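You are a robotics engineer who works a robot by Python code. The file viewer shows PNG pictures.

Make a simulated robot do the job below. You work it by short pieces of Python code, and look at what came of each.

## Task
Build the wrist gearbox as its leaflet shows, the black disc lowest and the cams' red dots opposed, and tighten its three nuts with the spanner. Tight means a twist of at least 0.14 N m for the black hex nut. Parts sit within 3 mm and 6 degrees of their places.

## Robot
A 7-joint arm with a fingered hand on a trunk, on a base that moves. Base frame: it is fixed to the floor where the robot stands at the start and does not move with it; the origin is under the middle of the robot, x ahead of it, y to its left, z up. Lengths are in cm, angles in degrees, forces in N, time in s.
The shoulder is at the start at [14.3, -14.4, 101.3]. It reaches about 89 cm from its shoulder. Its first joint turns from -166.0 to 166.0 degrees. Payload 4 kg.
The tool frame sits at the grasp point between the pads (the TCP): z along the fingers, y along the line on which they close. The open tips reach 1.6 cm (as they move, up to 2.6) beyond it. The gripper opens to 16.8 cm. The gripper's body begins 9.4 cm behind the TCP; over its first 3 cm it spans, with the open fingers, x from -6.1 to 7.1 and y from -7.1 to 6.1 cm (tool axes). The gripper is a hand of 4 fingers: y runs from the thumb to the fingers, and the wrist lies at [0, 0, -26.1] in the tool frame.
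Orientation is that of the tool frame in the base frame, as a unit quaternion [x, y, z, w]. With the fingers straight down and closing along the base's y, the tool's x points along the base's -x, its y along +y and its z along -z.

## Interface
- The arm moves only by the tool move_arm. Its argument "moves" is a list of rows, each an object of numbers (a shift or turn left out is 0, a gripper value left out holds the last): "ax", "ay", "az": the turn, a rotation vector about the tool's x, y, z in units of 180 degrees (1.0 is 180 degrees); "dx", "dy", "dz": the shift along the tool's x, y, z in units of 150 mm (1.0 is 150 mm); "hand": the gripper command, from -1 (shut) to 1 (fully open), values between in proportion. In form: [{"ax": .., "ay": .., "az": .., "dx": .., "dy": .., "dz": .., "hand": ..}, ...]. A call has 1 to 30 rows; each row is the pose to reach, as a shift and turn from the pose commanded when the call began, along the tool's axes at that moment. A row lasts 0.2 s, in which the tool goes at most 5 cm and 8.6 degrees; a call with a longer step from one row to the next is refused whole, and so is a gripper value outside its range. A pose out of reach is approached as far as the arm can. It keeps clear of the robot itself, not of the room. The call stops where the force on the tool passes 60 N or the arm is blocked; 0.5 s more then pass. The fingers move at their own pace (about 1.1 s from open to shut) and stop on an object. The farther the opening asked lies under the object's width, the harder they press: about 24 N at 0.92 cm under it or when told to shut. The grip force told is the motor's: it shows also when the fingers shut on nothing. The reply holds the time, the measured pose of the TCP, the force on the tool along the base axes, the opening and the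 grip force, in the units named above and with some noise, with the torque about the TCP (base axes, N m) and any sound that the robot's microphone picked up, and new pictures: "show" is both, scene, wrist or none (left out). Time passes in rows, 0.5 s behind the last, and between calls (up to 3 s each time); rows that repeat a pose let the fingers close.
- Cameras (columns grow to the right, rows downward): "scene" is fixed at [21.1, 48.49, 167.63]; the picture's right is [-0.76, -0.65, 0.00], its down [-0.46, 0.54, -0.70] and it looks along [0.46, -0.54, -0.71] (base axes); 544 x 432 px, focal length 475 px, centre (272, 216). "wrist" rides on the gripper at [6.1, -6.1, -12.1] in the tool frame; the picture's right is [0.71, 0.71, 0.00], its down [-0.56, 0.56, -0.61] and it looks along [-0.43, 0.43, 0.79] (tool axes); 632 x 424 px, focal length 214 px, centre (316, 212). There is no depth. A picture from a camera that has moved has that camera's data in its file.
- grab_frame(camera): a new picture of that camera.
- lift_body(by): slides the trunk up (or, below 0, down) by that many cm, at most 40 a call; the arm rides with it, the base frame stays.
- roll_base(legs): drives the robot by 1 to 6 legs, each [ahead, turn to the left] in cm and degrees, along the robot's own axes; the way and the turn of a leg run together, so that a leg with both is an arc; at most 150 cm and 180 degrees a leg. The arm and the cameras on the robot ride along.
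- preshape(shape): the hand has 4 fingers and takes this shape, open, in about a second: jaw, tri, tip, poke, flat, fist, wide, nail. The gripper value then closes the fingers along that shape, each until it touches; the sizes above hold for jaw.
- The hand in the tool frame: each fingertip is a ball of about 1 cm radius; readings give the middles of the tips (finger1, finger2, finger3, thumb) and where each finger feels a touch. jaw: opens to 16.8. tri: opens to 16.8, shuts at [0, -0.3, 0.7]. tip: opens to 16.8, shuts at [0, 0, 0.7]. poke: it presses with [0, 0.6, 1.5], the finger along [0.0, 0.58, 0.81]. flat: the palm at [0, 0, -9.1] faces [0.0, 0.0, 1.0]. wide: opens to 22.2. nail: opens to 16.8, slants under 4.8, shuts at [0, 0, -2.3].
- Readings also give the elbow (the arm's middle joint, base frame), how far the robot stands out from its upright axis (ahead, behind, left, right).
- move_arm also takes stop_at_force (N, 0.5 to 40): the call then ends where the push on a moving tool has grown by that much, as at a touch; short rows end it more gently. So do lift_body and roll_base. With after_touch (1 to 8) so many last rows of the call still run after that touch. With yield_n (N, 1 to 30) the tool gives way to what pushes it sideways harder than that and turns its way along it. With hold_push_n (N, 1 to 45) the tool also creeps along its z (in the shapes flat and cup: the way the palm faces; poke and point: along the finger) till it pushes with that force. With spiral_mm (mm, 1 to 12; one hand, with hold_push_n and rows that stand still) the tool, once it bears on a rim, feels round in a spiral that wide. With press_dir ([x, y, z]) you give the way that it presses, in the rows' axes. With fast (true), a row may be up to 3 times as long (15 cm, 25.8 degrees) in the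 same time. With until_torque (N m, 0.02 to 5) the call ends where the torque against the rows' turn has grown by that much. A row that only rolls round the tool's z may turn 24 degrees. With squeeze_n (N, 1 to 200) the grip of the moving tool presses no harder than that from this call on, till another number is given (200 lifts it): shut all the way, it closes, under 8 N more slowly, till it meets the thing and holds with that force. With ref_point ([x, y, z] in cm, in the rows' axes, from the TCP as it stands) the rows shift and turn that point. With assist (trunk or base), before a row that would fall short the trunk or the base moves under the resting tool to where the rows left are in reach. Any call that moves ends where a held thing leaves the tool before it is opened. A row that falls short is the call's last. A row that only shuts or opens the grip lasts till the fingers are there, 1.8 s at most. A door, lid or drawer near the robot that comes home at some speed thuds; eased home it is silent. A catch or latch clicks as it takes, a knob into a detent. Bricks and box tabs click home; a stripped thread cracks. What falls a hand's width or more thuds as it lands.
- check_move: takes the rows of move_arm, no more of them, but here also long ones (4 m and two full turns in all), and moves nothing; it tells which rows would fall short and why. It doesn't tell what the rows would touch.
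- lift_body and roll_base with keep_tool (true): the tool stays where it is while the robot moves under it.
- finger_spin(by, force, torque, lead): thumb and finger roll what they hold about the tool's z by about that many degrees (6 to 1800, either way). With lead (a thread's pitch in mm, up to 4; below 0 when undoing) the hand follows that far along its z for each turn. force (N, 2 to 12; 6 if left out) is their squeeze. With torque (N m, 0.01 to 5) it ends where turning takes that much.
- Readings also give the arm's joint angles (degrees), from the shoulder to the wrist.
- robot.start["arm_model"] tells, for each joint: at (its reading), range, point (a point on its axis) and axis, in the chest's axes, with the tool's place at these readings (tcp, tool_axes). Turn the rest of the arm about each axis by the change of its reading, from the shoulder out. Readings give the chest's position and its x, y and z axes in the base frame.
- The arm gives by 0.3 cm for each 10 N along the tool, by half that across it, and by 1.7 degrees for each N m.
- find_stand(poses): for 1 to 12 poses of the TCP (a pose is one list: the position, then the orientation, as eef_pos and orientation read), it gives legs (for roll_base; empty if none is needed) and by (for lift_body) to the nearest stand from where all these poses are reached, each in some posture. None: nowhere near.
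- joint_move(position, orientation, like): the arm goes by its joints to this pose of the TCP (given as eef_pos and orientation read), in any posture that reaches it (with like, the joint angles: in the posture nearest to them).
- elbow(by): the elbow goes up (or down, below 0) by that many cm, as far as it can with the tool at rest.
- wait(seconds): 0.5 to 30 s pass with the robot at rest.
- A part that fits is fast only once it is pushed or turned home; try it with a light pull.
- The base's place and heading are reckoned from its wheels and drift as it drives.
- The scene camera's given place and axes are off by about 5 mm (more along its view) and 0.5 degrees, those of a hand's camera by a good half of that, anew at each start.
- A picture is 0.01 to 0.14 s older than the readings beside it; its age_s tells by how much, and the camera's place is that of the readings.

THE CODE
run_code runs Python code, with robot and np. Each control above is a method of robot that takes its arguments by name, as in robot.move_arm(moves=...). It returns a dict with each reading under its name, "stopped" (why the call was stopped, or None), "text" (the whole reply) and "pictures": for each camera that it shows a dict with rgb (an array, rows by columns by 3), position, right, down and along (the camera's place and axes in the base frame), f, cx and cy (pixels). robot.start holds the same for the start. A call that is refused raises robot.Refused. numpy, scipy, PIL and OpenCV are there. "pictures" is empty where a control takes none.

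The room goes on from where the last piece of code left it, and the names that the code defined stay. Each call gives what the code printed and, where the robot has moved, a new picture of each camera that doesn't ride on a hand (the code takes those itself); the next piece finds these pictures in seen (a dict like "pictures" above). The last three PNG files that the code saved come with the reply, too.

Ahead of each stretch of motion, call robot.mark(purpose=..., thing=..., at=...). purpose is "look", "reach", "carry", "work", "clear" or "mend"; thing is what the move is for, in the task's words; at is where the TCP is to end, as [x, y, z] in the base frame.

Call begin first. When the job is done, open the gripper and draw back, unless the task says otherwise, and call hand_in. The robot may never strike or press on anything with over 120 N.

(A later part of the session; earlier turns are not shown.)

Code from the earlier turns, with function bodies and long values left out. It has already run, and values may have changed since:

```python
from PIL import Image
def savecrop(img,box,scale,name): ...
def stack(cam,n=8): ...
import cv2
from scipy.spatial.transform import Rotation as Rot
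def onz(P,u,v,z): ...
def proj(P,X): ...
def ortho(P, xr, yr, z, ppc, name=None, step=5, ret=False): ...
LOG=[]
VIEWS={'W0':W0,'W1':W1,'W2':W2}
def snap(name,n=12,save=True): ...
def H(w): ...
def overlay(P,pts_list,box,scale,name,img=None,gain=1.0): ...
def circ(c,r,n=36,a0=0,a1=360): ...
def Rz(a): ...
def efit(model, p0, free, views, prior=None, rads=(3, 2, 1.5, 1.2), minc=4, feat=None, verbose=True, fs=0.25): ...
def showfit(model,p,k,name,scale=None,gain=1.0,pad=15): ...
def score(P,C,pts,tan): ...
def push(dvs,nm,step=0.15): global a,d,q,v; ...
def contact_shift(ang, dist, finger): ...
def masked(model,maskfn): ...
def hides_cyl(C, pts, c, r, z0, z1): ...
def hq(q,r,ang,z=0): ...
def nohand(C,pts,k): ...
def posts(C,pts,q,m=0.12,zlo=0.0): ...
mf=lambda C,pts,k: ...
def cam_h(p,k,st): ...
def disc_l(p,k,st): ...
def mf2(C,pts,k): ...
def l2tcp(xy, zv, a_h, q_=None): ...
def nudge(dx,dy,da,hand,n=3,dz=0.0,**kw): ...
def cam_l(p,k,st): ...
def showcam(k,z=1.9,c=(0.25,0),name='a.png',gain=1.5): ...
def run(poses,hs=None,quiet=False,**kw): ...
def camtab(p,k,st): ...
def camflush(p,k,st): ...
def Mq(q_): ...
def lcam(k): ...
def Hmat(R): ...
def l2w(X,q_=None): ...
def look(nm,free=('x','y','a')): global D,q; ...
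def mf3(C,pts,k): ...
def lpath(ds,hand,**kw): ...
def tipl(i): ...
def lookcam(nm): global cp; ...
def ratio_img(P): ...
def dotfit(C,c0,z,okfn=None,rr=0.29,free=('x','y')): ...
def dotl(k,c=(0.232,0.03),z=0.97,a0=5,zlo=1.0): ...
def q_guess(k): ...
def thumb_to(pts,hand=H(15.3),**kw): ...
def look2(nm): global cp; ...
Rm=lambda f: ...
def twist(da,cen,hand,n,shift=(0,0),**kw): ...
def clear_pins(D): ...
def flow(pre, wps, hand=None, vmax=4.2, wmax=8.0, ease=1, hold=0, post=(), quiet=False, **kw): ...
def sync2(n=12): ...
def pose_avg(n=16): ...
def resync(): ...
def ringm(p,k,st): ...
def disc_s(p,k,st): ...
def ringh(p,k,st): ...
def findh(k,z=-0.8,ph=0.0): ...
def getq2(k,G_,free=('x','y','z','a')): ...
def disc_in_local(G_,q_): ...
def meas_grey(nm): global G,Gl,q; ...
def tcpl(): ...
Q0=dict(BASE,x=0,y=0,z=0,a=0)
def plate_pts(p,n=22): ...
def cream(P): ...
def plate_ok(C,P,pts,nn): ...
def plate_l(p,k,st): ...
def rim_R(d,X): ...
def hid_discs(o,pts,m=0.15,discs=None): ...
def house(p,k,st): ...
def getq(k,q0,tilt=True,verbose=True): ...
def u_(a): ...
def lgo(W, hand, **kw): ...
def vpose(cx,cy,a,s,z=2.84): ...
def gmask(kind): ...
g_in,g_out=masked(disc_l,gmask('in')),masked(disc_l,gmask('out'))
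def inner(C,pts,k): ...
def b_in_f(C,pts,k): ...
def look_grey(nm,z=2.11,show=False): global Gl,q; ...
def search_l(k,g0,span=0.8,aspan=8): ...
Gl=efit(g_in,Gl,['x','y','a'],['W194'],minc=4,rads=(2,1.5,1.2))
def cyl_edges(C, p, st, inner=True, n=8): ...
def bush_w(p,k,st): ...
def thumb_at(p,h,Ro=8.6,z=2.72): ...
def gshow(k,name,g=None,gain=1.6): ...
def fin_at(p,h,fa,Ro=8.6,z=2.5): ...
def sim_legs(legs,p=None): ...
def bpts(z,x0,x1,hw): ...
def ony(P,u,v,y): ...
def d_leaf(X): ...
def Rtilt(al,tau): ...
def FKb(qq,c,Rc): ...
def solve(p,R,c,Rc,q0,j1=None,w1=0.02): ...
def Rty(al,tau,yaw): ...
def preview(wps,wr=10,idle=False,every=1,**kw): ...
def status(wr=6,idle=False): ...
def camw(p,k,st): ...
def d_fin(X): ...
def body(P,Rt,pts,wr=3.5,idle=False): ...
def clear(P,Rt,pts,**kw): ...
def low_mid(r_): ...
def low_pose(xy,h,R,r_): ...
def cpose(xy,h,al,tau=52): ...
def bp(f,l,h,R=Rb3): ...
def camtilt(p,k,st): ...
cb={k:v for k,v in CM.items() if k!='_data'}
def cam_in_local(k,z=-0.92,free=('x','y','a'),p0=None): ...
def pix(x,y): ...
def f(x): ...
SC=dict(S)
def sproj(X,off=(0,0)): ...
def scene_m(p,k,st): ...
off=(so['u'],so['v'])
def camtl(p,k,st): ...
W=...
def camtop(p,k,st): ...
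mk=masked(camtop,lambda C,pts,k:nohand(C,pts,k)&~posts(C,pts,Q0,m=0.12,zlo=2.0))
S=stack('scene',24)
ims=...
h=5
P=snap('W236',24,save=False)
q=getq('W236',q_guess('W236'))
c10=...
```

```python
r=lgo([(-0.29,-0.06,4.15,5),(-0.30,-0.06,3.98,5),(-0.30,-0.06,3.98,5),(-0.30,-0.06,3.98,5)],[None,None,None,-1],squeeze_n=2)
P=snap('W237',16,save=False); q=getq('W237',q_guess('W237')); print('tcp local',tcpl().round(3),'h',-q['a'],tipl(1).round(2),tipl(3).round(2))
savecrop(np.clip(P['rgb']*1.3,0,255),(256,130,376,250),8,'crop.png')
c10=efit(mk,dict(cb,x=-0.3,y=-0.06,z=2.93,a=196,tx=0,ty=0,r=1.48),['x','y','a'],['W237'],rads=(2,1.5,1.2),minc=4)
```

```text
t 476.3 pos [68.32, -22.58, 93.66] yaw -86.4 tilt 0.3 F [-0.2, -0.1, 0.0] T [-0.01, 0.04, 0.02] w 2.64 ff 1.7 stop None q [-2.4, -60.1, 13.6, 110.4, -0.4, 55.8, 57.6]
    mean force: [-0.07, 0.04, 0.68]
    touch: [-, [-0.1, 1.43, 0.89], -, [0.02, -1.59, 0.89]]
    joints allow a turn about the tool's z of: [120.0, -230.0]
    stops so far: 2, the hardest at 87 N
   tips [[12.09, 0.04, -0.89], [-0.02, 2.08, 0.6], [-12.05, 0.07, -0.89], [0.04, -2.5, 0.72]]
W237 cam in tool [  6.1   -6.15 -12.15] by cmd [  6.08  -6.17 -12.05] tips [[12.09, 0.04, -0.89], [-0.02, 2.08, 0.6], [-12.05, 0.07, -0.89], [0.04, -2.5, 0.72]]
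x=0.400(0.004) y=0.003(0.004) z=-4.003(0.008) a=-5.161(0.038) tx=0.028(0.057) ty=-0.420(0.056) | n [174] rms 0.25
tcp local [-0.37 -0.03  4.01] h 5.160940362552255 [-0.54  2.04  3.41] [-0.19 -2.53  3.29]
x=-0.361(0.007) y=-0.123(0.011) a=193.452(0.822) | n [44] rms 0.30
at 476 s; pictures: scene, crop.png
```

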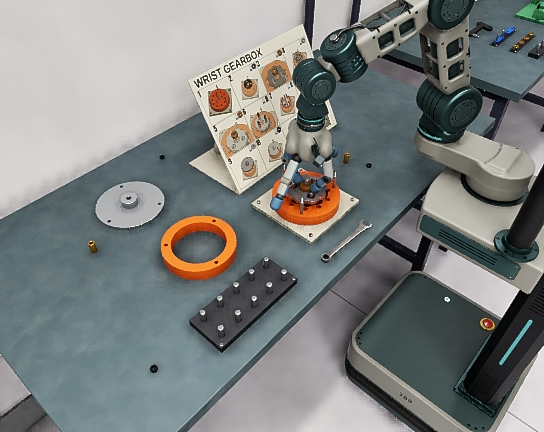

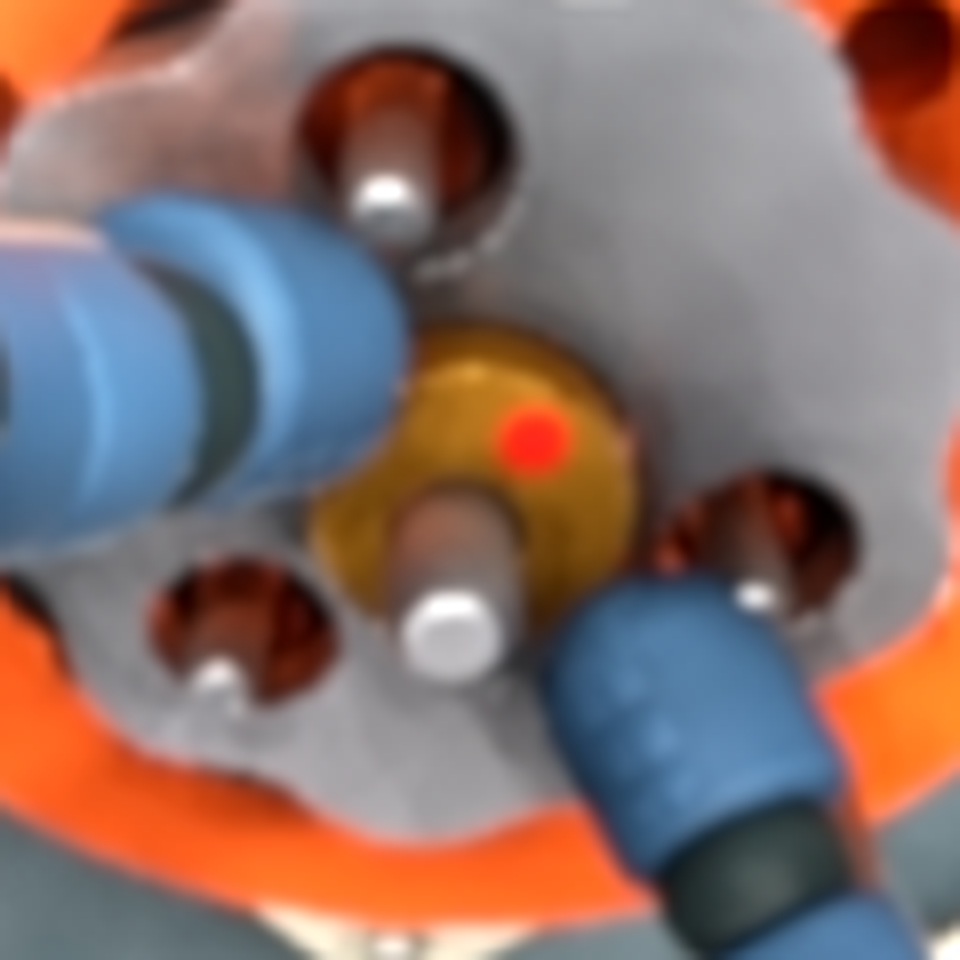

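```python
robot.mark(purpose='work',thing='second cam',at=[float(x) for x in l2w([-0.3,-0.06,3.95])])
r=twist(-12.5,(-0.30,-0.06),-1,5,shift=(0.02,0.0))
P=snap('W238',16,save=False); q=getq('W238',q_guess('W238')); print('tcp local',tcpl().round(3),'h',-q['a'],tipl(1).round(2),tipl(3).round(2))
savecrop(np.clip(P['rgb']*1.3,0,255),(256,130,376,250),8,'crop.png')
for z in (2.7,2.93):
    c10=efit(mk,dict(cb,x=-0.3,y=-0.06,z=z,a=184,tx=0,ty=0,r=1.48),['x','y','a'],['W238'],rads=(3,2,1.5,1.2),minc=4)
S=stack('scene',12); savecrop(S['rgb'],(280,155,340,215),14,'scene.png')
```

```text
t 477.6 pos [68.27, -22.72, 93.8] yaw -98.9 tilt 0.3 F [-0.1, -1.5, 0.6] T [-0.01, 0.0, 0.09] w 2.62 ff 2.5 stop None q [-3.5, -58.9, 12.8, 111.4, -0.2, 55.5, 69.9]
    touch: [-, [0.07, 1.42, 0.87], -, [0.25, -2.26, 1.17]]
    joints allow a turn about the tool's z of: [110.0, -240.0]
    stops so far: 2, the hardest at 87 N
   tips [[12.09, 0.04, -0.89], [0.03, 1.99, 0.72], [-11.86, -0.03, -0.78], [-0.02, -2.36, 0.69]]
W238 cam in tool [  6.16  -6.03 -12.02] by cmd [  5.99  -6.1  -12.07] tips [[12.09, 0.04, -0.89], [0.03, 1.99, 0.72], [-11.86, -0.03, -0.78], [-0.02, -2.36, 0.69]]
x=0.295(0.004) y=0.103(0.004) z=-3.984(0.008) a=7.314(0.040) tx=0.022(0.058) ty=-0.477(0.064) | n [167] rms 0.26
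tcp local [-0.27 -0.07  3.99] h -7.3139244520154785 [-0.05  1.91  3.27] [-0.56 -2.41  3.3 ]
x=-0.275(0.008) y=0.026(0.014) a=188.383(0.988) | n [39] rms 0.32
x=-0.373(0.007) y=-0.105(0.013) a=185.970(0.951) | n [43] rms 0.31
at 478 s; pictures: scene, crop.png, scene.png
```

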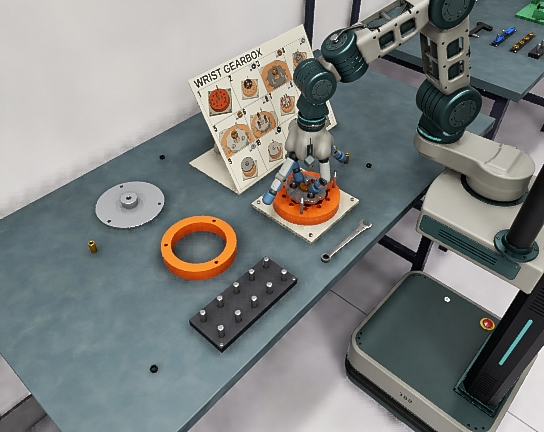

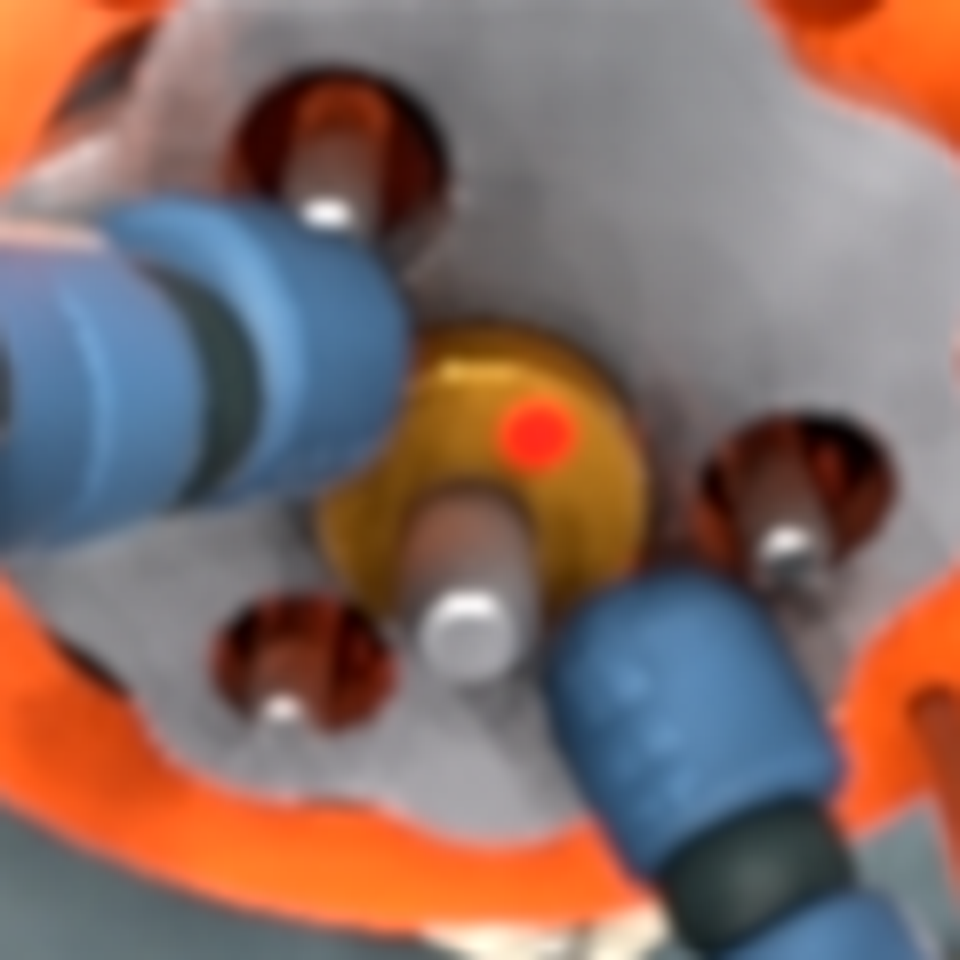

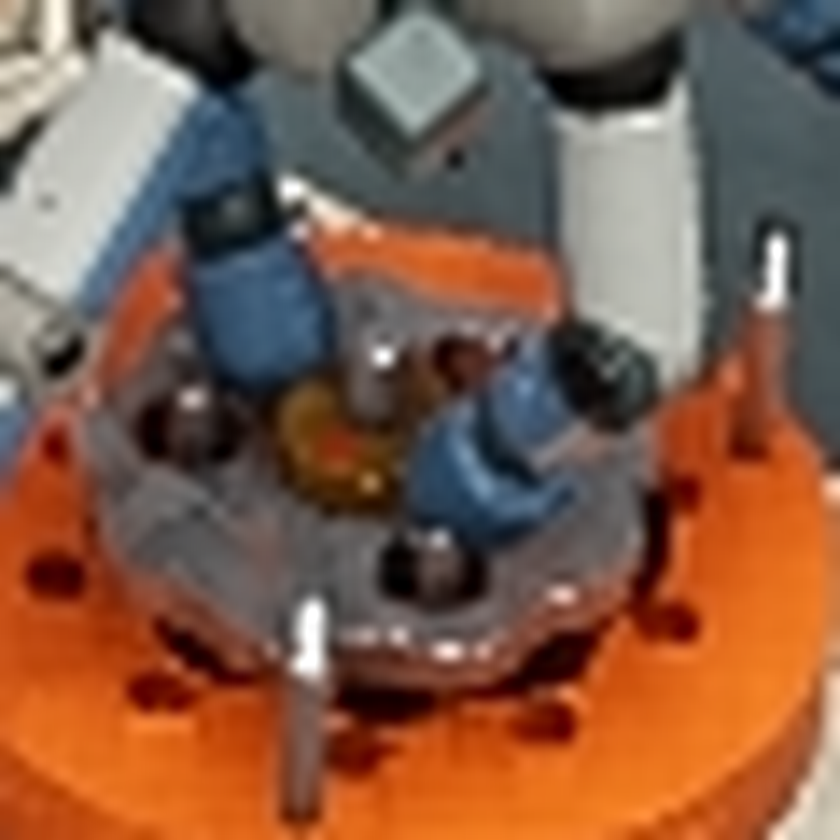

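```python
def dot_az(k,g0,c=(-0.30,-0.065),z0=2.85,rd=0.955):
    C=lcam(k); g=onz(C,g0[0],g0[1],z0)
    p_=dotfit(C,g,z0,rr=0.305); d=np.array([p_['x'],p_['y'],z0]); o=C['position']
    f=lambda z:(o+(d-o)*(z-o[2])/(z0-o[2]))[:2]-c
    from scipy.optimize import brentq
    z=brentq(lambda z:np.linalg.norm(f(z))-rd,1.5,3.6); v=f(z); print(k,'z %.2f az %.1f'%(z,np.degrees(np.arctan2(v[1],v[0]))%360),'at z0',d.round(3))
dot_az('W235',(256+539/8-0.5,120+376/8-0.5)); dot_az('W236',(256+547/8-0.5,130+403/8-0.5)); dot_az('W237',(256+535/8-0.5,130+440/8-0.5)); dot_az('W238',(256+536/8-0.5,130+435/8-0.5))
for k in ('W236','W238'):
    G2=efit(g_in,dict(Gl,rh=0.982,rb=1.533),['x','y','a'],[k],minc=4,rads=(2,1.5,1.2))
ims=[]
for k,z in (('W236',2.9),('W238',2.8)):
    a_=ortho(lcam(k),(-2.6,2.0),(-2.3,2.3),z,130,None,step=1); a_=np.clip(a_*1.3,0,255).astype(np.uint8).copy()
    cv2.circle(a_,(int((2.3+0.065)*130),int((2.0+0.3)*130)),int(1.5*130),(0,255,0),1); cv2.circle(a_,(int((2.3)*130),int((2.0)*130)),int(0.5*130),(0,255,0),1); ims.append(a_)
Image.fromarray(np.hstack(ims)).save('ov.png')
```

```text
W235 z 2.95 az 196.8 at z0 [-1.19 -0.3   2.85]
W236 z 2.91 az 196.6 at z0 [-1.2  -0.31  2.85]
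W237 z 2.87 az 194.0 at z0 [-1.22 -0.28  2.85]
W238 z 2.84 az 185.3 at z0 [-1.25 -0.16  2.85]
x=-0.269(0.007) y=-0.057(0.006) a=1.021(0.121) | n [69] rms 0.31
x=-0.294(0.007) y=-0.052(0.006) a=0.763(0.115) | n [62] rms 0.31
at 478 s; pictures: ov.png
```

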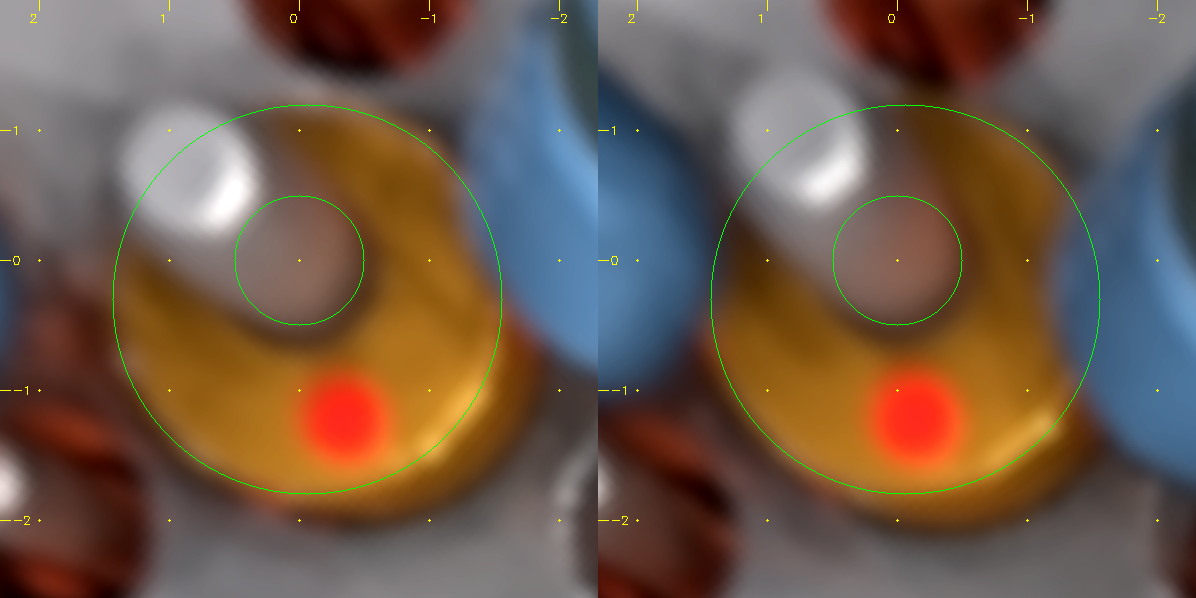

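```python
r=twist(-2.4,(-0.56,-2.41),-1,3)
P=snap('W239',16,save=False); q=getq('W239',q_guess('W239')); print('tcp local',tcpl().round(3),'h',-q['a'],tipl(1).round(2),tipl(3).round(2))
savecrop(np.clip(P['rgb']*1.3,0,255),(256,130,376,250),8,'crop.png')
G2=efit(g_in,dict(Gl,rh=0.982,rb=1.533),['x','y','a'],['W239'],minc=4,rads=(2,1.5,1.2))
def dot_auto(k,c,z0=2.85,a0=183):
    uv=proj(lcam(k),np.array([c[0],c[1],z0])+0.955*u_(a0)); dot_az(k,uv,c,z0)
dot_auto('W239',(G2['x'],G2['y'])); dot_auto('W239',(-0.3,-0.065))
```

```text
t 478.4 pos [68.32, -22.8, 93.85] yaw -100.9 tilt 0.3 F [0.8, -2.4, 0.3] T [-0.05, 0.01, 0.13] w 2.62 ff 2.0 stop None q [-3.7, -58.8, 12.7, 111.5, 0.0, 55.7, 71.8]
    touch: [-, [0.04, 1.42, 0.94], -, [0.35, -2.52, 1.28]]
    joints allow a turn about the tool's z of: [100.0, -240.0]
    stops so far: 2, the hardest at 87 N
   tips [[12.09, 0.04, -0.89], [0.03, 1.99, 0.72], [-11.86, -0.03, -0.78], [0.02, -2.4, 0.68]]
W239 cam in tool [  6.23  -6.2  -11.92] by cmd [  6.06  -6.26 -12.  ] tips [[12.09, 0.04, -0.89], [0.03, 1.99, 0.72], [-11.86, -0.03, -0.78], [0.02, -2.4, 0.68]]
x=0.187(0.004) y=0.110(0.004) z=-3.988(0.007) a=9.380(0.041) tx=0.041(0.057) ty=-0.351(0.063) | n [167] rms 0.25
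tcp local [-0.18 -0.08  3.99] h -9.380326605340294 [0.11 1.89 3.27] [-0.59 -2.44  3.31]
x=-0.325(0.007) y=-0.059(0.006) a=0.662(0.119) | n [56] rms 0.30
W239 z 2.88 az 187.0 at z0 [-1.26 -0.16  2.85]
W239 z 2.83 az 185.5 at z0 [-1.26 -0.16  2.85]
at 478 s; pictures: scene, crop.png
```

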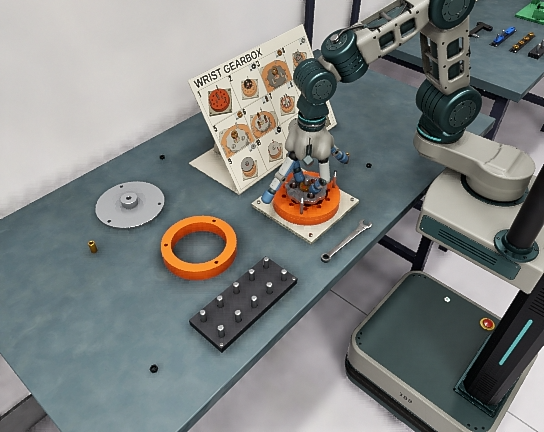

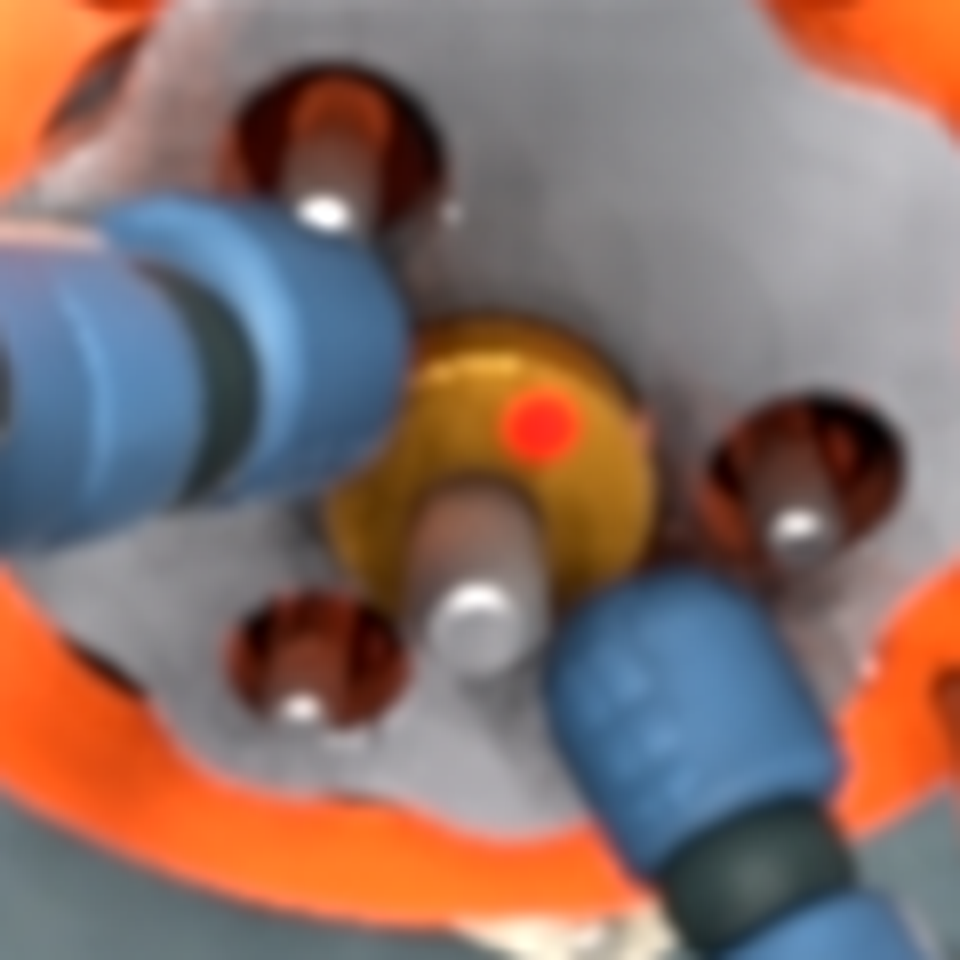

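```python
r=lgo([(-0.18,-0.08,3.99,-9.4),(-0.25,-0.07,4.03,-2),(-0.29,-0.09,3.95,5)],H(3.4))
P=snap('W240',16,save=False); q=getq('W240',q_guess('W240')); print('tcp local',tcpl().round(3),'h',-q['a'],tipl(1).round(2),tipl(3).round(2))
savecrop(np.clip(P['rgb']*1.3,0,255),(256,130,376,250),8,'crop.png')
G2=efit(g_in,dict(Gl,rh=0.982,rb=1.533),['x','y','a'],['W240'],minc=4,rads=(2,1.5,1.2))
dot_auto('W240',(-0.3,-0.065))
```

```text
t 480.1 pos [68.26, -22.58, 93.89] yaw -87.2 tilt 0.1 F [-0.7, 0.1, 1.6] T [0.03, 0.05, 0.03] w 3.33 ff 0.2 stop None q [-3.0, -59.6, 13.4, 110.8, -0.2, 55.8, 58.3]
    touch: [-, [0.65, 2.72, 1.2], -, [-0.09, -2.82, 1.77]]
    joints allow a turn about the tool's z of: [120.0, -230.0]
    stops so far: 2, the hardest at 87 N
   tips [[12.13, 0.03, -0.86], [-0.02, 2.58, 0.68], [-12.02, 0.05, -0.83], [0.04, -2.72, 0.65]]
W240 cam in tool [  6.11  -6.14 -11.9 ] by cmd [  6.17  -6.17 -12.06] tips [[12.13, 0.03, -0.86], [-0.02, 2.58, 0.68], [-12.02, 0.05, -0.83], [0.04, -2.72, 0.65]]
x=0.333(0.004) y=0.095(0.004) z=-3.952(0.008) a=-4.364(0.038) tx=0.059(0.058) ty=-0.221(0.057) | n [174] rms 0.26
tcp local [-0.31 -0.12  3.95] h 4.363989478496897 [-0.49  2.46  3.27] [-0.15 -2.83  3.31]
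x=-0.306(0.007) y=-0.061(0.006) a=0.918(0.111) | n [63] rms 0.30
W240 z 2.87 az 185.8 at z0 [-1.24 -0.15  2.85]
at 480 s; pictures: scene, crop.png
```

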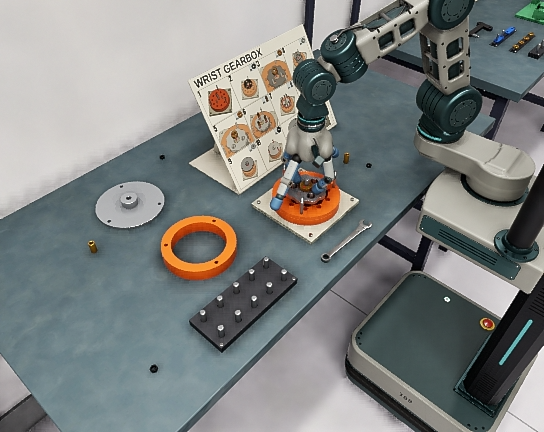

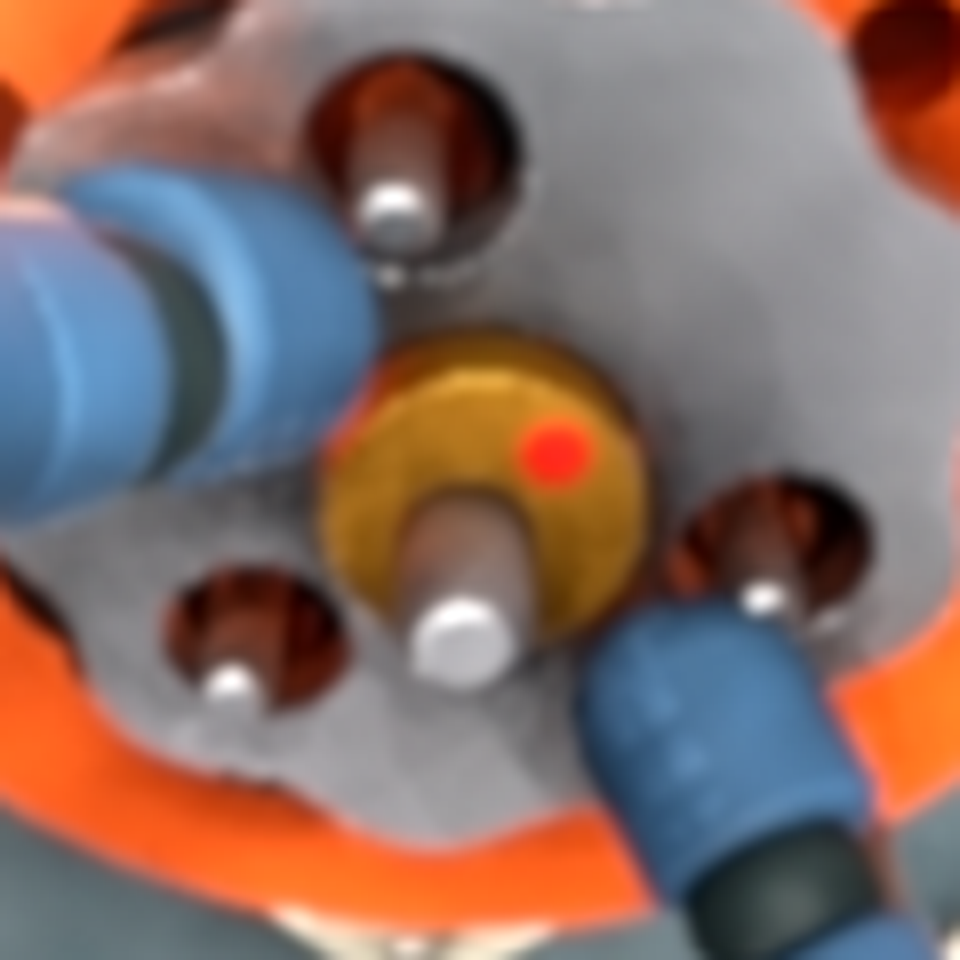

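```python
r=lgo([(-0.29,-0.08,4.0,3),(-0.29,-0.08,4.0,3)],[None,-1],squeeze_n=4)
P=snap('W241',12,save=False); q=getq('W241',q_guess('W241'),verbose=False); print('tcp local',tcpl().round(3),'h',-q['a']); dot_auto('W241',(-0.3,-0.065))
r=twist(-6.0,(-0.30,-0.06),-1,4,shift=(0.03,0.06))
P=snap('W242',16,save=False); q=getq('W242',q_guess('W242')); print('tcp local',tcpl().round(3),'h',-q['a'],tipl(1).round(2),tipl(3).round(2))
savecrop(np.clip(P['rgb']*1.3,0,255),(256,130,376,250),8,'crop.png')
G2=efit(g_in,dict(Gl,rh=0.982,rb=1.533),['x','y','a'],['W242'],minc=4,rads=(2,1.5,1.2))
dot_auto('W242',(-0.3,-0.065)); dot_auto('W242',(G2['x'],G2['y']))
```

```text
t 481.4 pos [68.27, -22.55, 93.91] yaw -88.1 tilt 0.1 F [-1.0, 0.7, 0.4] T [0.0, 0.05, -0.03] w 2.47 ff 3.8 stop None q [-3.1, -59.4, 13.4, 110.7, -0.3, 55.9, 59.4]
    touch: [-, [0.01, 1.41, 0.91], -, [-0.01, -1.53, 0.89]]
    joints allow a turn about the tool's z of: [120.0, -230.0]
    stops so far: 2, the hardest at 87 N
   tips [[11.74, -0.03, -0.73], [-0.01, 2.16, 0.6], [-11.72, 0.0, -0.6], [0.03, -2.22, 0.72]]
W241 cam in tool [  6.08  -6.15 -11.9 ] by cmd [  6.13  -6.27 -12.04] tips [[11.74, -0.03, -0.73], [-0.01, 2.16, 0.6], [-11.72, 0.0, -0.6], [0.03, -2.22, 0.72]]
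tcp local [-0.34 -0.11  3.98] h 3.2862046768212525
W241 z 2.86 az 185.6 at z0 [-1.25 -0.15  2.85]
t 482.6 pos [68.34, -22.75, 93.91] yaw -94.6 tilt 0.4 F [-1.0, -1.8, 3.1] T [-0.05, 0.08, 0.06] w 2.36 ff 4.0 stop None q [-3.5, -58.7, 12.9, 111.1, -0.3, 55.6, 65.3]
    touch: [-, [0.0, 1.35, 0.98], -, [0.01, -1.69, 1.23]]
    joints allow a turn about the tool's z of: [110.0, -240.0]
    stops so far: 2, the hardest at 87 N
   tips [[10.67, -0.03, 0.0], [-0.02, 1.62, 0.31], [-10.66, 0.13, 0.0], [-0.09, -1.67, 0.53]]
W242 cam in tool [  6.12  -6.17 -11.9 ] by cmd [  5.98  -6.2  -12.07] tips [[10.67, -0.03, 0.0], [-0.02, 1.62, 0.31], [-10.66, 0.13, 0.0], [-0.09, -1.67, 0.53]]
x=0.331(0.004) y=-0.024(0.004) z=-4.080(0.008) a=2.891(0.040) tx=0.019(0.056) ty=-0.494(0.059) | n [172] rms 0.26
tcp local [-0.29  0.04  4.08] h -2.8913001512416274 [-0.19  1.66  3.77] [-0.29 -1.63  3.55]
x=-0.306(0.007) y=-0.027(0.006) a=0.813(0.114) | n [59] rms 0.32
W242 z 2.78 az 186.0 at z0 [-1.28 -0.19  2.85]
W242 z 2.78 az 188.4 at z0 [-1.28 -0.19  2.85]
at 483 s; pictures: scene, crop.png
```

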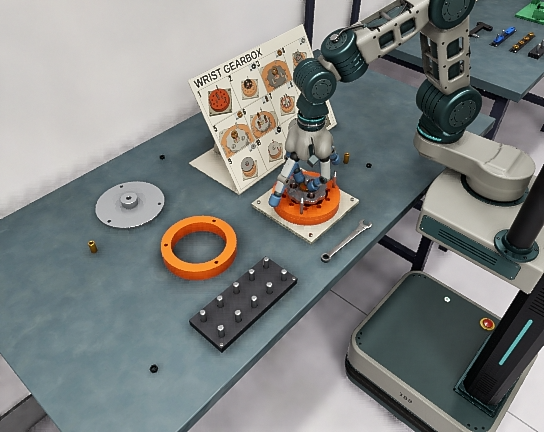

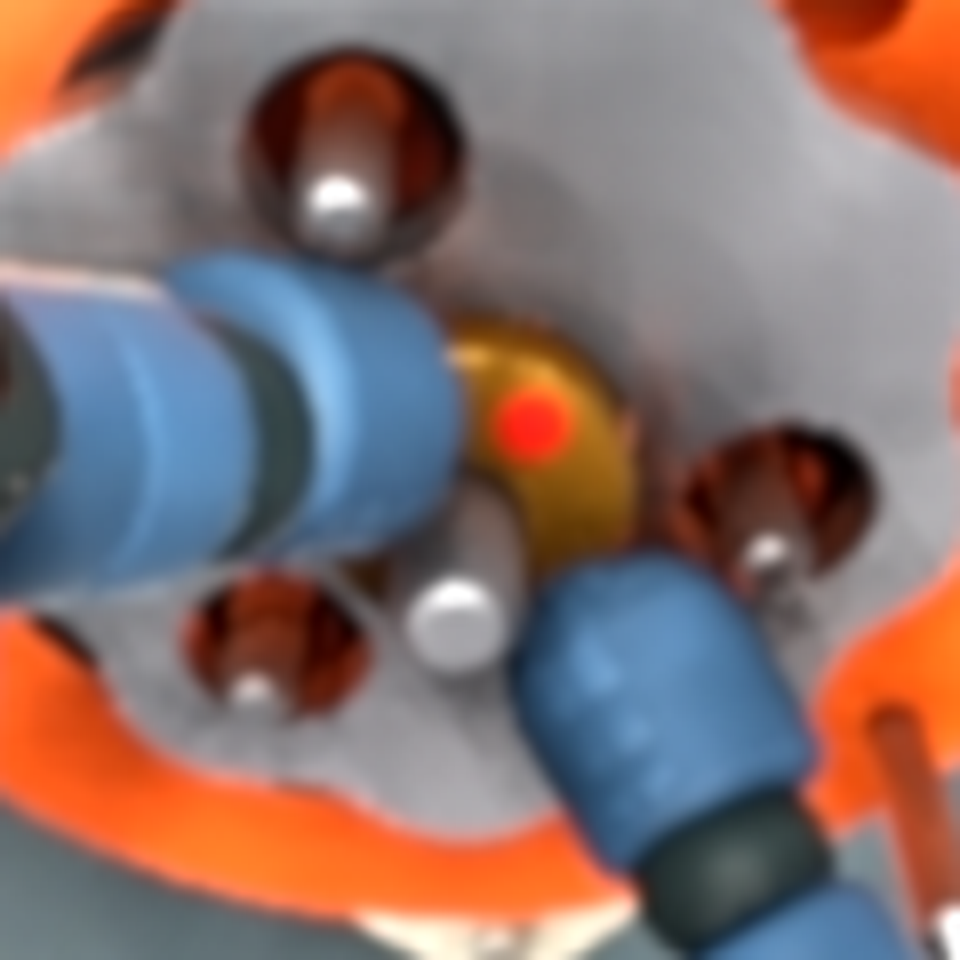

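```python
r=twist(-6.0,(-0.30,-0.06),-1,4,squeeze_n=3)
P=snap('W243',16,save=False); q=getq('W243',q_guess('W243')); print('tcp local',tcpl().round(3),'h',-q['a'],tipl(1).round(2),tipl(3).round(2))
savecrop(np.clip(P['rgb']*1.3,0,255),(256,130,376,250),8,'crop.png')
G2=efit(g_in,dict(Gl,rh=0.982,rb=1.533),['x','y','a'],['W243'],minc=4,rads=(2,1.5,1.2))
dot_auto('W243',(-0.3,-0.065)); dot_auto('W243',(G2['x'],G2['y']))
```

```text
t 483.8 pos [68.33, -22.8, 93.93] yaw -100.3 tilt 0.5 F [-0.2, -0.7, 6.0] T [0.02, 0.09, 0.04] w 2.2 ff 3.2 stop None q [-3.9, -57.9, 12.7, 111.4, -0.7, 55.7, 71.0]
    touch: [-, [0.02, 1.23, 1.0], -, [-0.02, -1.6, 1.19]]
    joints allow a turn about the tool's z of: [100.0, -240.0]
    stops so far: 2, the hardest at 87 N
   tips [[11.09, 0.05, -0.23], [0.01, 1.73, 0.46], [-11.0, 0.0, -0.2], [-0.09, -1.67, 0.53]]
W243 cam in tool [  6.25  -6.02 -11.96] by cmd [  6.05  -6.02 -12.17] tips [[11.09, 0.05, -0.23], [0.01, 1.73, 0.46], [-11.0, 0.0, -0.2], [-0.09, -1.67, 0.53]]
x=0.297(0.004) y=0.022(0.004) z=-4.083(0.008) a=8.725(0.039) tx=0.335(0.057) ty=-0.462(0.063) | n [166] rms 0.25
tcp local [-0.26  0.04  4.09] h -8.725438717819072 [-0.01  1.75  3.62] [-0.43 -1.63  3.56]
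x=-0.311(0.007) y=-0.038(0.006) a=0.830(0.118) | n [55] rms 0.29
W243 z 2.80 az 185.7 at z0 [-1.27 -0.18  2.85]
W243 z 2.82 az 187.7 at z0 [-1.27 -0.18  2.85]
at 484 s; pictures: scene, crop.png
```

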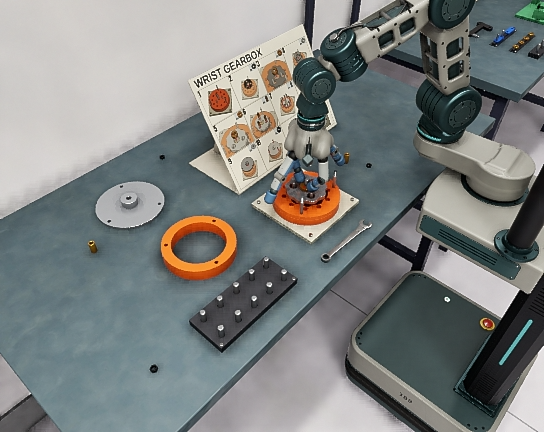

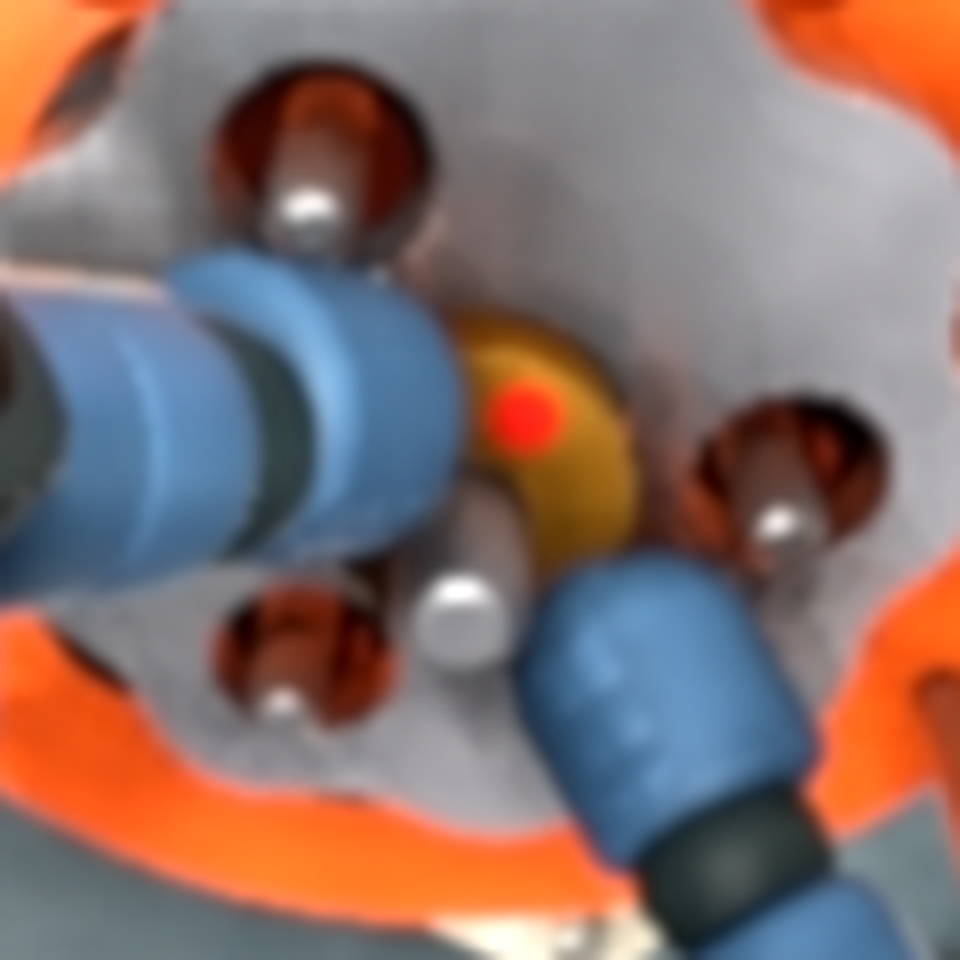

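```python
for i,l in enumerate(LOG):
    if l.get('shape')=='nail':
        R_=Rot.from_quat(l['orientation']).as_matrix(); 
        print(i,l['t'],l['eef_pos'],'tilt %.1f'%np.degrees(np.arccos(-R_[2,2])),'w',l['grip_width'],'ff',l['finger_force'],'Fz',l['ft_force'][2],l['fingertips'],l.get('touch'))
print()
for i,l in enumerate(LOG):
    if l.get('shape')!='nail' and l.get('grip_width',0)>6 and l.get('finger_force',0)>8 and l['eef_pos'][2]>94: print(i,l['t'],l['eef_pos'],l['grip_width'],l['finger_force'],l['ft_force'],l.get('mean force'))
```

```text
100 150.5 [86.92, 25.99, 99.6] tilt 0.5 w 16.8 ff 0.2 Fz -0.3 [[12.08, 0.08, -1.03], [-0.02, 9.35, 0.67], [-12.04, 0.0, -1.02], [-0.04, -9.34, 0.64]] None
101 152.2 [87.06, 25.63, 90.14] tilt 0.5 w 5.94 ff 0.0 Fz 0.0 [[12.38, -0.01, -1.33], [-0.08, 3.99, -0.66], [-12.35, 0.01, -1.14], [0.0, -3.66, -1.41]] None
102 154.3 [86.94, 25.34, 87.92] tilt 0.4 w 3.98 ff 0.1 Fz 0.5 [[12.37, -0.06, -1.17], [0.05, 2.92, -2.44], [-12.35, 0.01, -1.14], [0.02, -2.91, -2.32]] None
103 156.6 [86.95, 25.5, 85.47] tilt 0.4 w 3.98 ff 0.1 Fz 0.4 [[12.46, 0.03, -1.44], [0.05, 2.92, -2.44], [-12.57, -0.02, -1.39], [0.02, -2.91, -2.32]] [[12.48, -0.02, -0.5], None, None, None]
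104 158.9 [86.86, 25.52, 85.49] tilt 0.1 w 3.98 ff 0.0 Fz 4.1 [[12.46, 0.03, -1.44], [0.05, 2.92, -2.44], [-12.51, -0.05, -1.28], [0.02, -2.91, -2.32]] [[12.52, 0.02, -0.49], None, [-12.45, 0.05, -0.53], None]
105 160.7 [86.89, 25.56, 85.5] tilt 0.2 w 3.98 ff 0.2 Fz 4.2 [[12.39, -0.02, -1.32], [0.05, 2.92, -2.44], [-12.51, -0.01, -1.32], [0.02, -2.91, -2.32]] [[12.4, -0.03, -0.48], None, [-12.43, -0.01, -0.68], None]
106 162.0 [86.88, 25.49, 88.61] tilt 0.3 w 3.98 ff 0.0 Fz 0.6 [[12.39, -0.02, -1.32], [0.05, 2.92, -2.44], [-12.43, 0.04, -1.27], [0.02, -2.91, -2.32]] None

8 16.0 [72.47, -22.38, 100.44] 9.01 10.0 [-0.8, 2.0, 0.2] None
48 80.1 [69.93, -22.97, 96.76] 9.45 10.2 [-0.1, -0.5, -4.9] None
214 338.3 [69.98, -22.81, 96.83] 9.24 20.2 [-0.7, -0.1, -4.6] None
at 484 s; pictures: none, as the robot has not moved
```

```python
robot.mark(purpose='mend',thing='second cam',at=[float(x) for x in l2w([-0.3,-0.06,3.97])])
# the arm is sprung up by about 0.15 under the 6 N
r=lgo([(-0.26,0.04,4.25,-8.7),(-0.28,-0.02,4.3,-2),(-0.29,-0.08,4.2,3)],H(3.3))
P=snap('W244',20,save=False); q=getq('W244',q_guess('W244')); print('tcp local',tcpl().round(3),'h',-q['a'],tipl(1).round(2),tipl(3).round(2))
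savecrop(np.clip(P['rgb']*1.3,0,255),(256,130,376,250),8,'crop.png')
G2=efit(g_in,dict(Gl,rh=0.982,rb=1.533),['x','y','a'],['W244'],minc=4,rads=(2,1.5,1.2))
dot_auto('W244',(-0.3,-0.065)); dot_auto('W244',(G2['x'],G2['y']))
```

```text
t 484.9 pos [68.12, -22.48, 93.98] yaw -88.7 tilt 0.6 F [0.5, -0.9, -0.9] T [0.0, 0.0, -0.02] w 3.33 ff 0.1 stop None q [-3.3, -59.1, 12.8, 111.3, -0.5, 55.3, 60.0]
    joints allow a turn about the tool's z of: [120.0, -230.0]
    stops so far: 2, the hardest at 87 N
   tips [[11.09, 0.05, -0.23], [0.06, 2.24, 0.47], [-11.0, 0.0, -0.2], [0.0, -2.32, 0.55]]
W244 cam in tool [  6.09  -6.02 -11.94] by cmd [  6.14  -6.2  -12.08] tips [[11.09, 0.05, -0.23], [0.06, 2.24, 0.47], [-11.0, 0.0, -0.2], [0.0, -2.32, 0.55]]
x=0.460(0.004) y=0.086(0.004) z=-4.038(0.008) a=-2.778(0.038) tx=-0.074(0.058) ty=-0.768(0.058) | n [171] rms 0.25
tcp local [-0.4  -0.11  4.04] h 2.777973034497334 [-0.58  2.12  3.58] [-0.3  -2.43  3.49]
x=-0.289(0.008) y=-0.048(0.006) a=0.884(0.111) | n [60] rms 0.30
W244 z 2.81 az 186.8 at z0 [-1.26 -0.2   2.85]
W244 z 2.78 az 186.9 at z0 [-1.26 -0.2   2.85]
at 485 s; pictures: scene, crop.png
```

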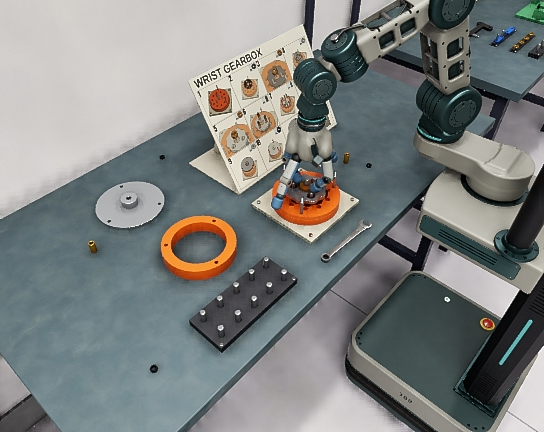

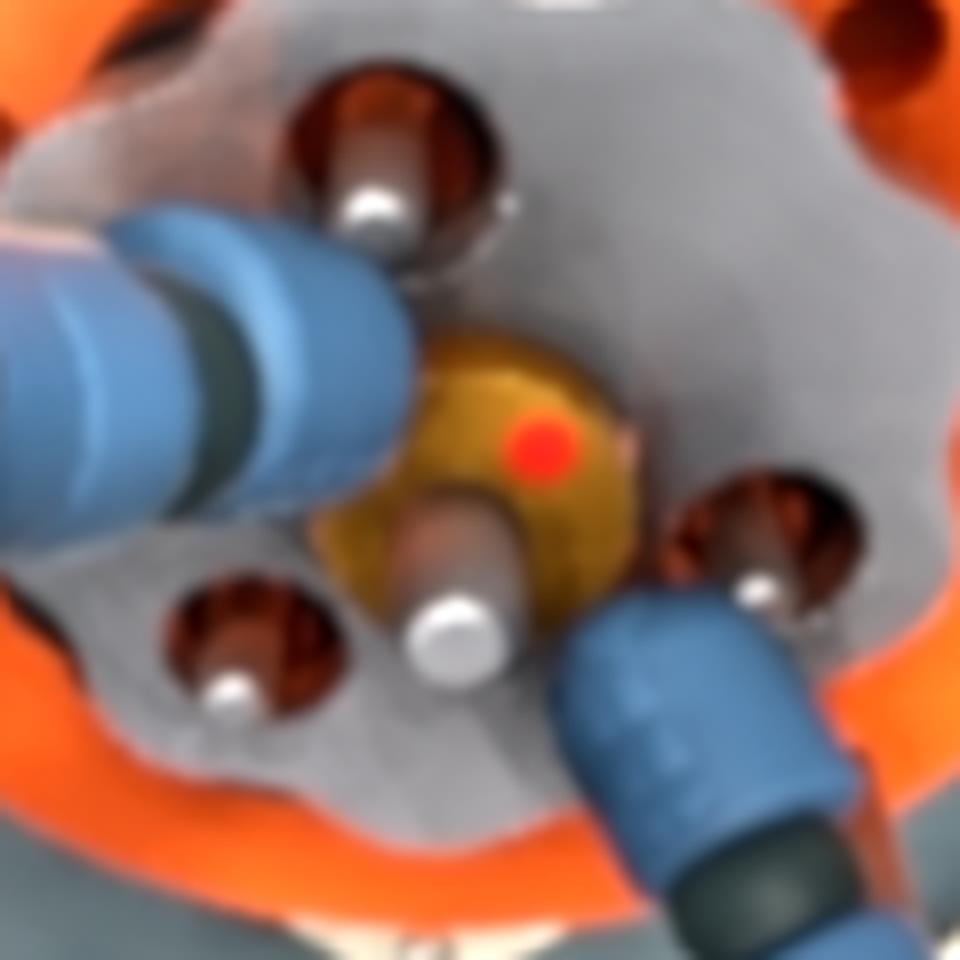

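```python
def camsil(p,k,st):
    # far half of the top rim, the dot, and the near half of the line where the side meets the disc's top
    C=lcam(k); c=np.array([p['x'],p['y'],p['z']]); M=Rot.from_rotvec(np.radians([p['tx'],p['ty'],0])).as_matrix()
    o=circ((0,0,-0.04),p['r'],40,-45,135); n=circ((0,0,0),p['r2'],24,160,290); dt=circ(Rz(p['a'])@np.array([p['rd'],0,0]),p['rr'],24)
    X=np.vstack([o[0],n[0],dt[0]])@M.T+c
    return C,X,np.vstack([o[1],n[1],dt[1]])@M.T,np.ones(len(X),bool),True
ms=masked(camsil,lambda C,pts,k:nohand(C,pts,k)&~posts(C,pts,Q0,m=0.12,zlo=2.0))
for k in ('W236','W240','W244'):
    c11=efit(ms,dict(cb,x=-0.3,y=-0.06,z=2.9,a=187 if k!='W236' else 196,tx=0,ty=0,r=1.49,r2=1.47),['z','a','tx','ty'],[k],rads=(2,1.5,1.2),minc=4)
ims=[]
for k in ('W240','W244'):
  for z in (2.05,2.9):
    a_=ortho(lcam(k),(-2.6,2.0),(-2.3,2.3),z,100,None,step=1); a_=np.clip(a_*1.4,0,255).astype(np.uint8).copy()
    cv2.circle(a_,(int((2.3+0.055)*100),int((2.0+0.3)*100)),int((1.533 if z<2.5 else 1.5)*100),(0,255,0),1); ims.append(a_)
Image.fromarray(np.vstack([np.hstack(ims[:2]),np.hstack(ims[2:])])).save('ov.png')
```

```text
z=2.842(0.012) a=194.711(0.591) tx=4.928(0.709) ty=-2.137(0.804) | n [66] rms 0.30
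z=2.845(0.011) a=184.208(0.570) tx=4.829(0.660) ty=-2.761(0.792) | n [65] rms 0.25
z=2.851(0.015) a=186.791(0.630) tx=11.470(1.883) ty=-1.962(0.752) | n [50] rms 0.25
at 485 s; pictures: ov.png
```

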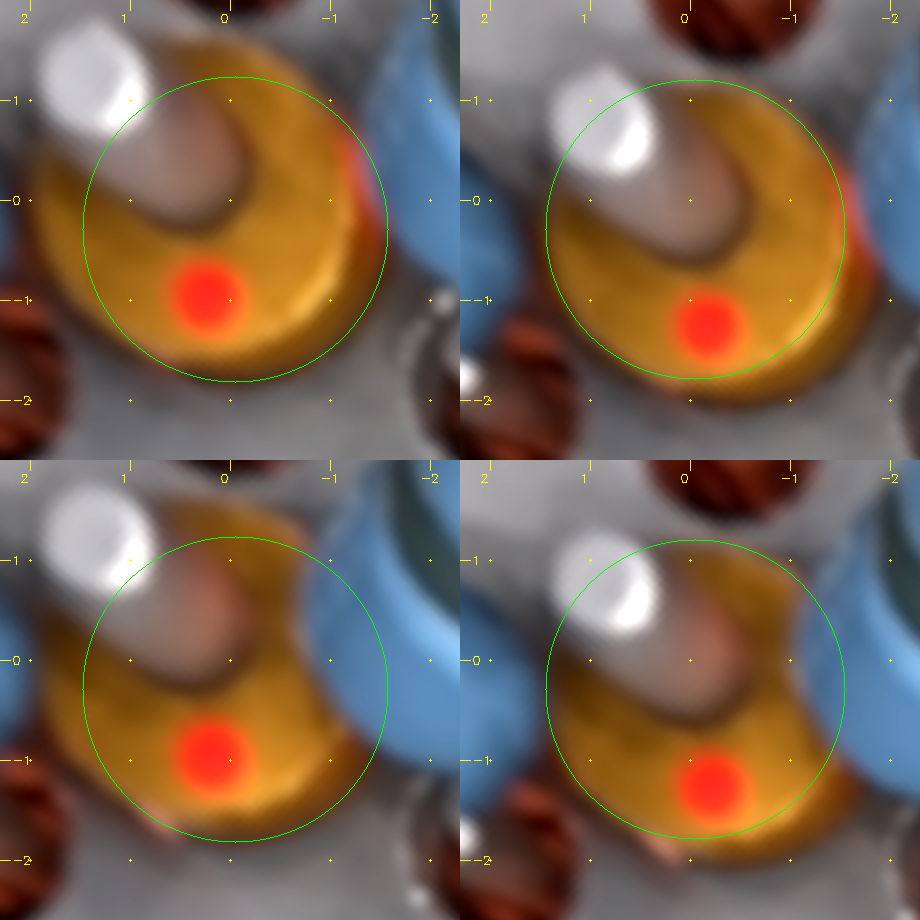

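```python
r=lgo([(-0.30,-0.1,3.98,3.3),(-0.30,-0.1,3.93,3.3),(-0.30,-0.1,3.93,3.3)],[H(3.9),H(3.9),None])
print(r['fingertips'])
P=snap('W245',12,save=False); q=getq('W245',q_guess('W245'),verbose=False); print('tcp local',tcpl().round(3),'h',-q['a'],tipl(1).round(2),tipl(3).round(2)); dot_auto('W245',(-0.3,-0.065))
savecrop(np.clip(P['rgb']*1.3,0,255),(256,130,376,250),8,'crop.png')
```

```text
t 485.6 pos [68.25, -22.68, 93.82] yaw -88.2 tilt 0.6 F [-0.6, 0.6, 0.3] T [0.03, 0.02, 0.01] w 3.84 ff 0.0 stop None q [-3.1, -59.2, 12.8, 111.6, -0.5, 55.1, 59.5]
    joints allow a turn about the tool's z of: [120.0, -230.0]
    stops so far: 2, the hardest at 87 N
   tips [[12.29, 0.01, -1.14], [-0.01, 2.81, 0.76], [-12.3, -0.04, -1.25], [0.05, -2.81, 0.77]]
[[12.29, 0.01, -1.14], [-0.01, 2.81, 0.76], [-12.3, -0.04, -1.25], [0.05, -2.81, 0.77]]
W245 cam in tool [  6.24  -6.09 -11.96] by cmd [  6.19  -6.15 -12.05] tips [[12.29, 0.01, -1.14], [-0.01, 2.81, 0.76], [-12.3, -0.04, -1.25], [0.05, -2.81, 0.77]]
tcp local [-0.28 -0.12  3.94] h 3.227384382989478 [-0.43  2.69  3.19] [-0.18 -2.92  3.17]
W245 z 2.85 az 186.9 at z0 [-1.25 -0.18  2.85]
at 486 s; pictures: scene, crop.png
```

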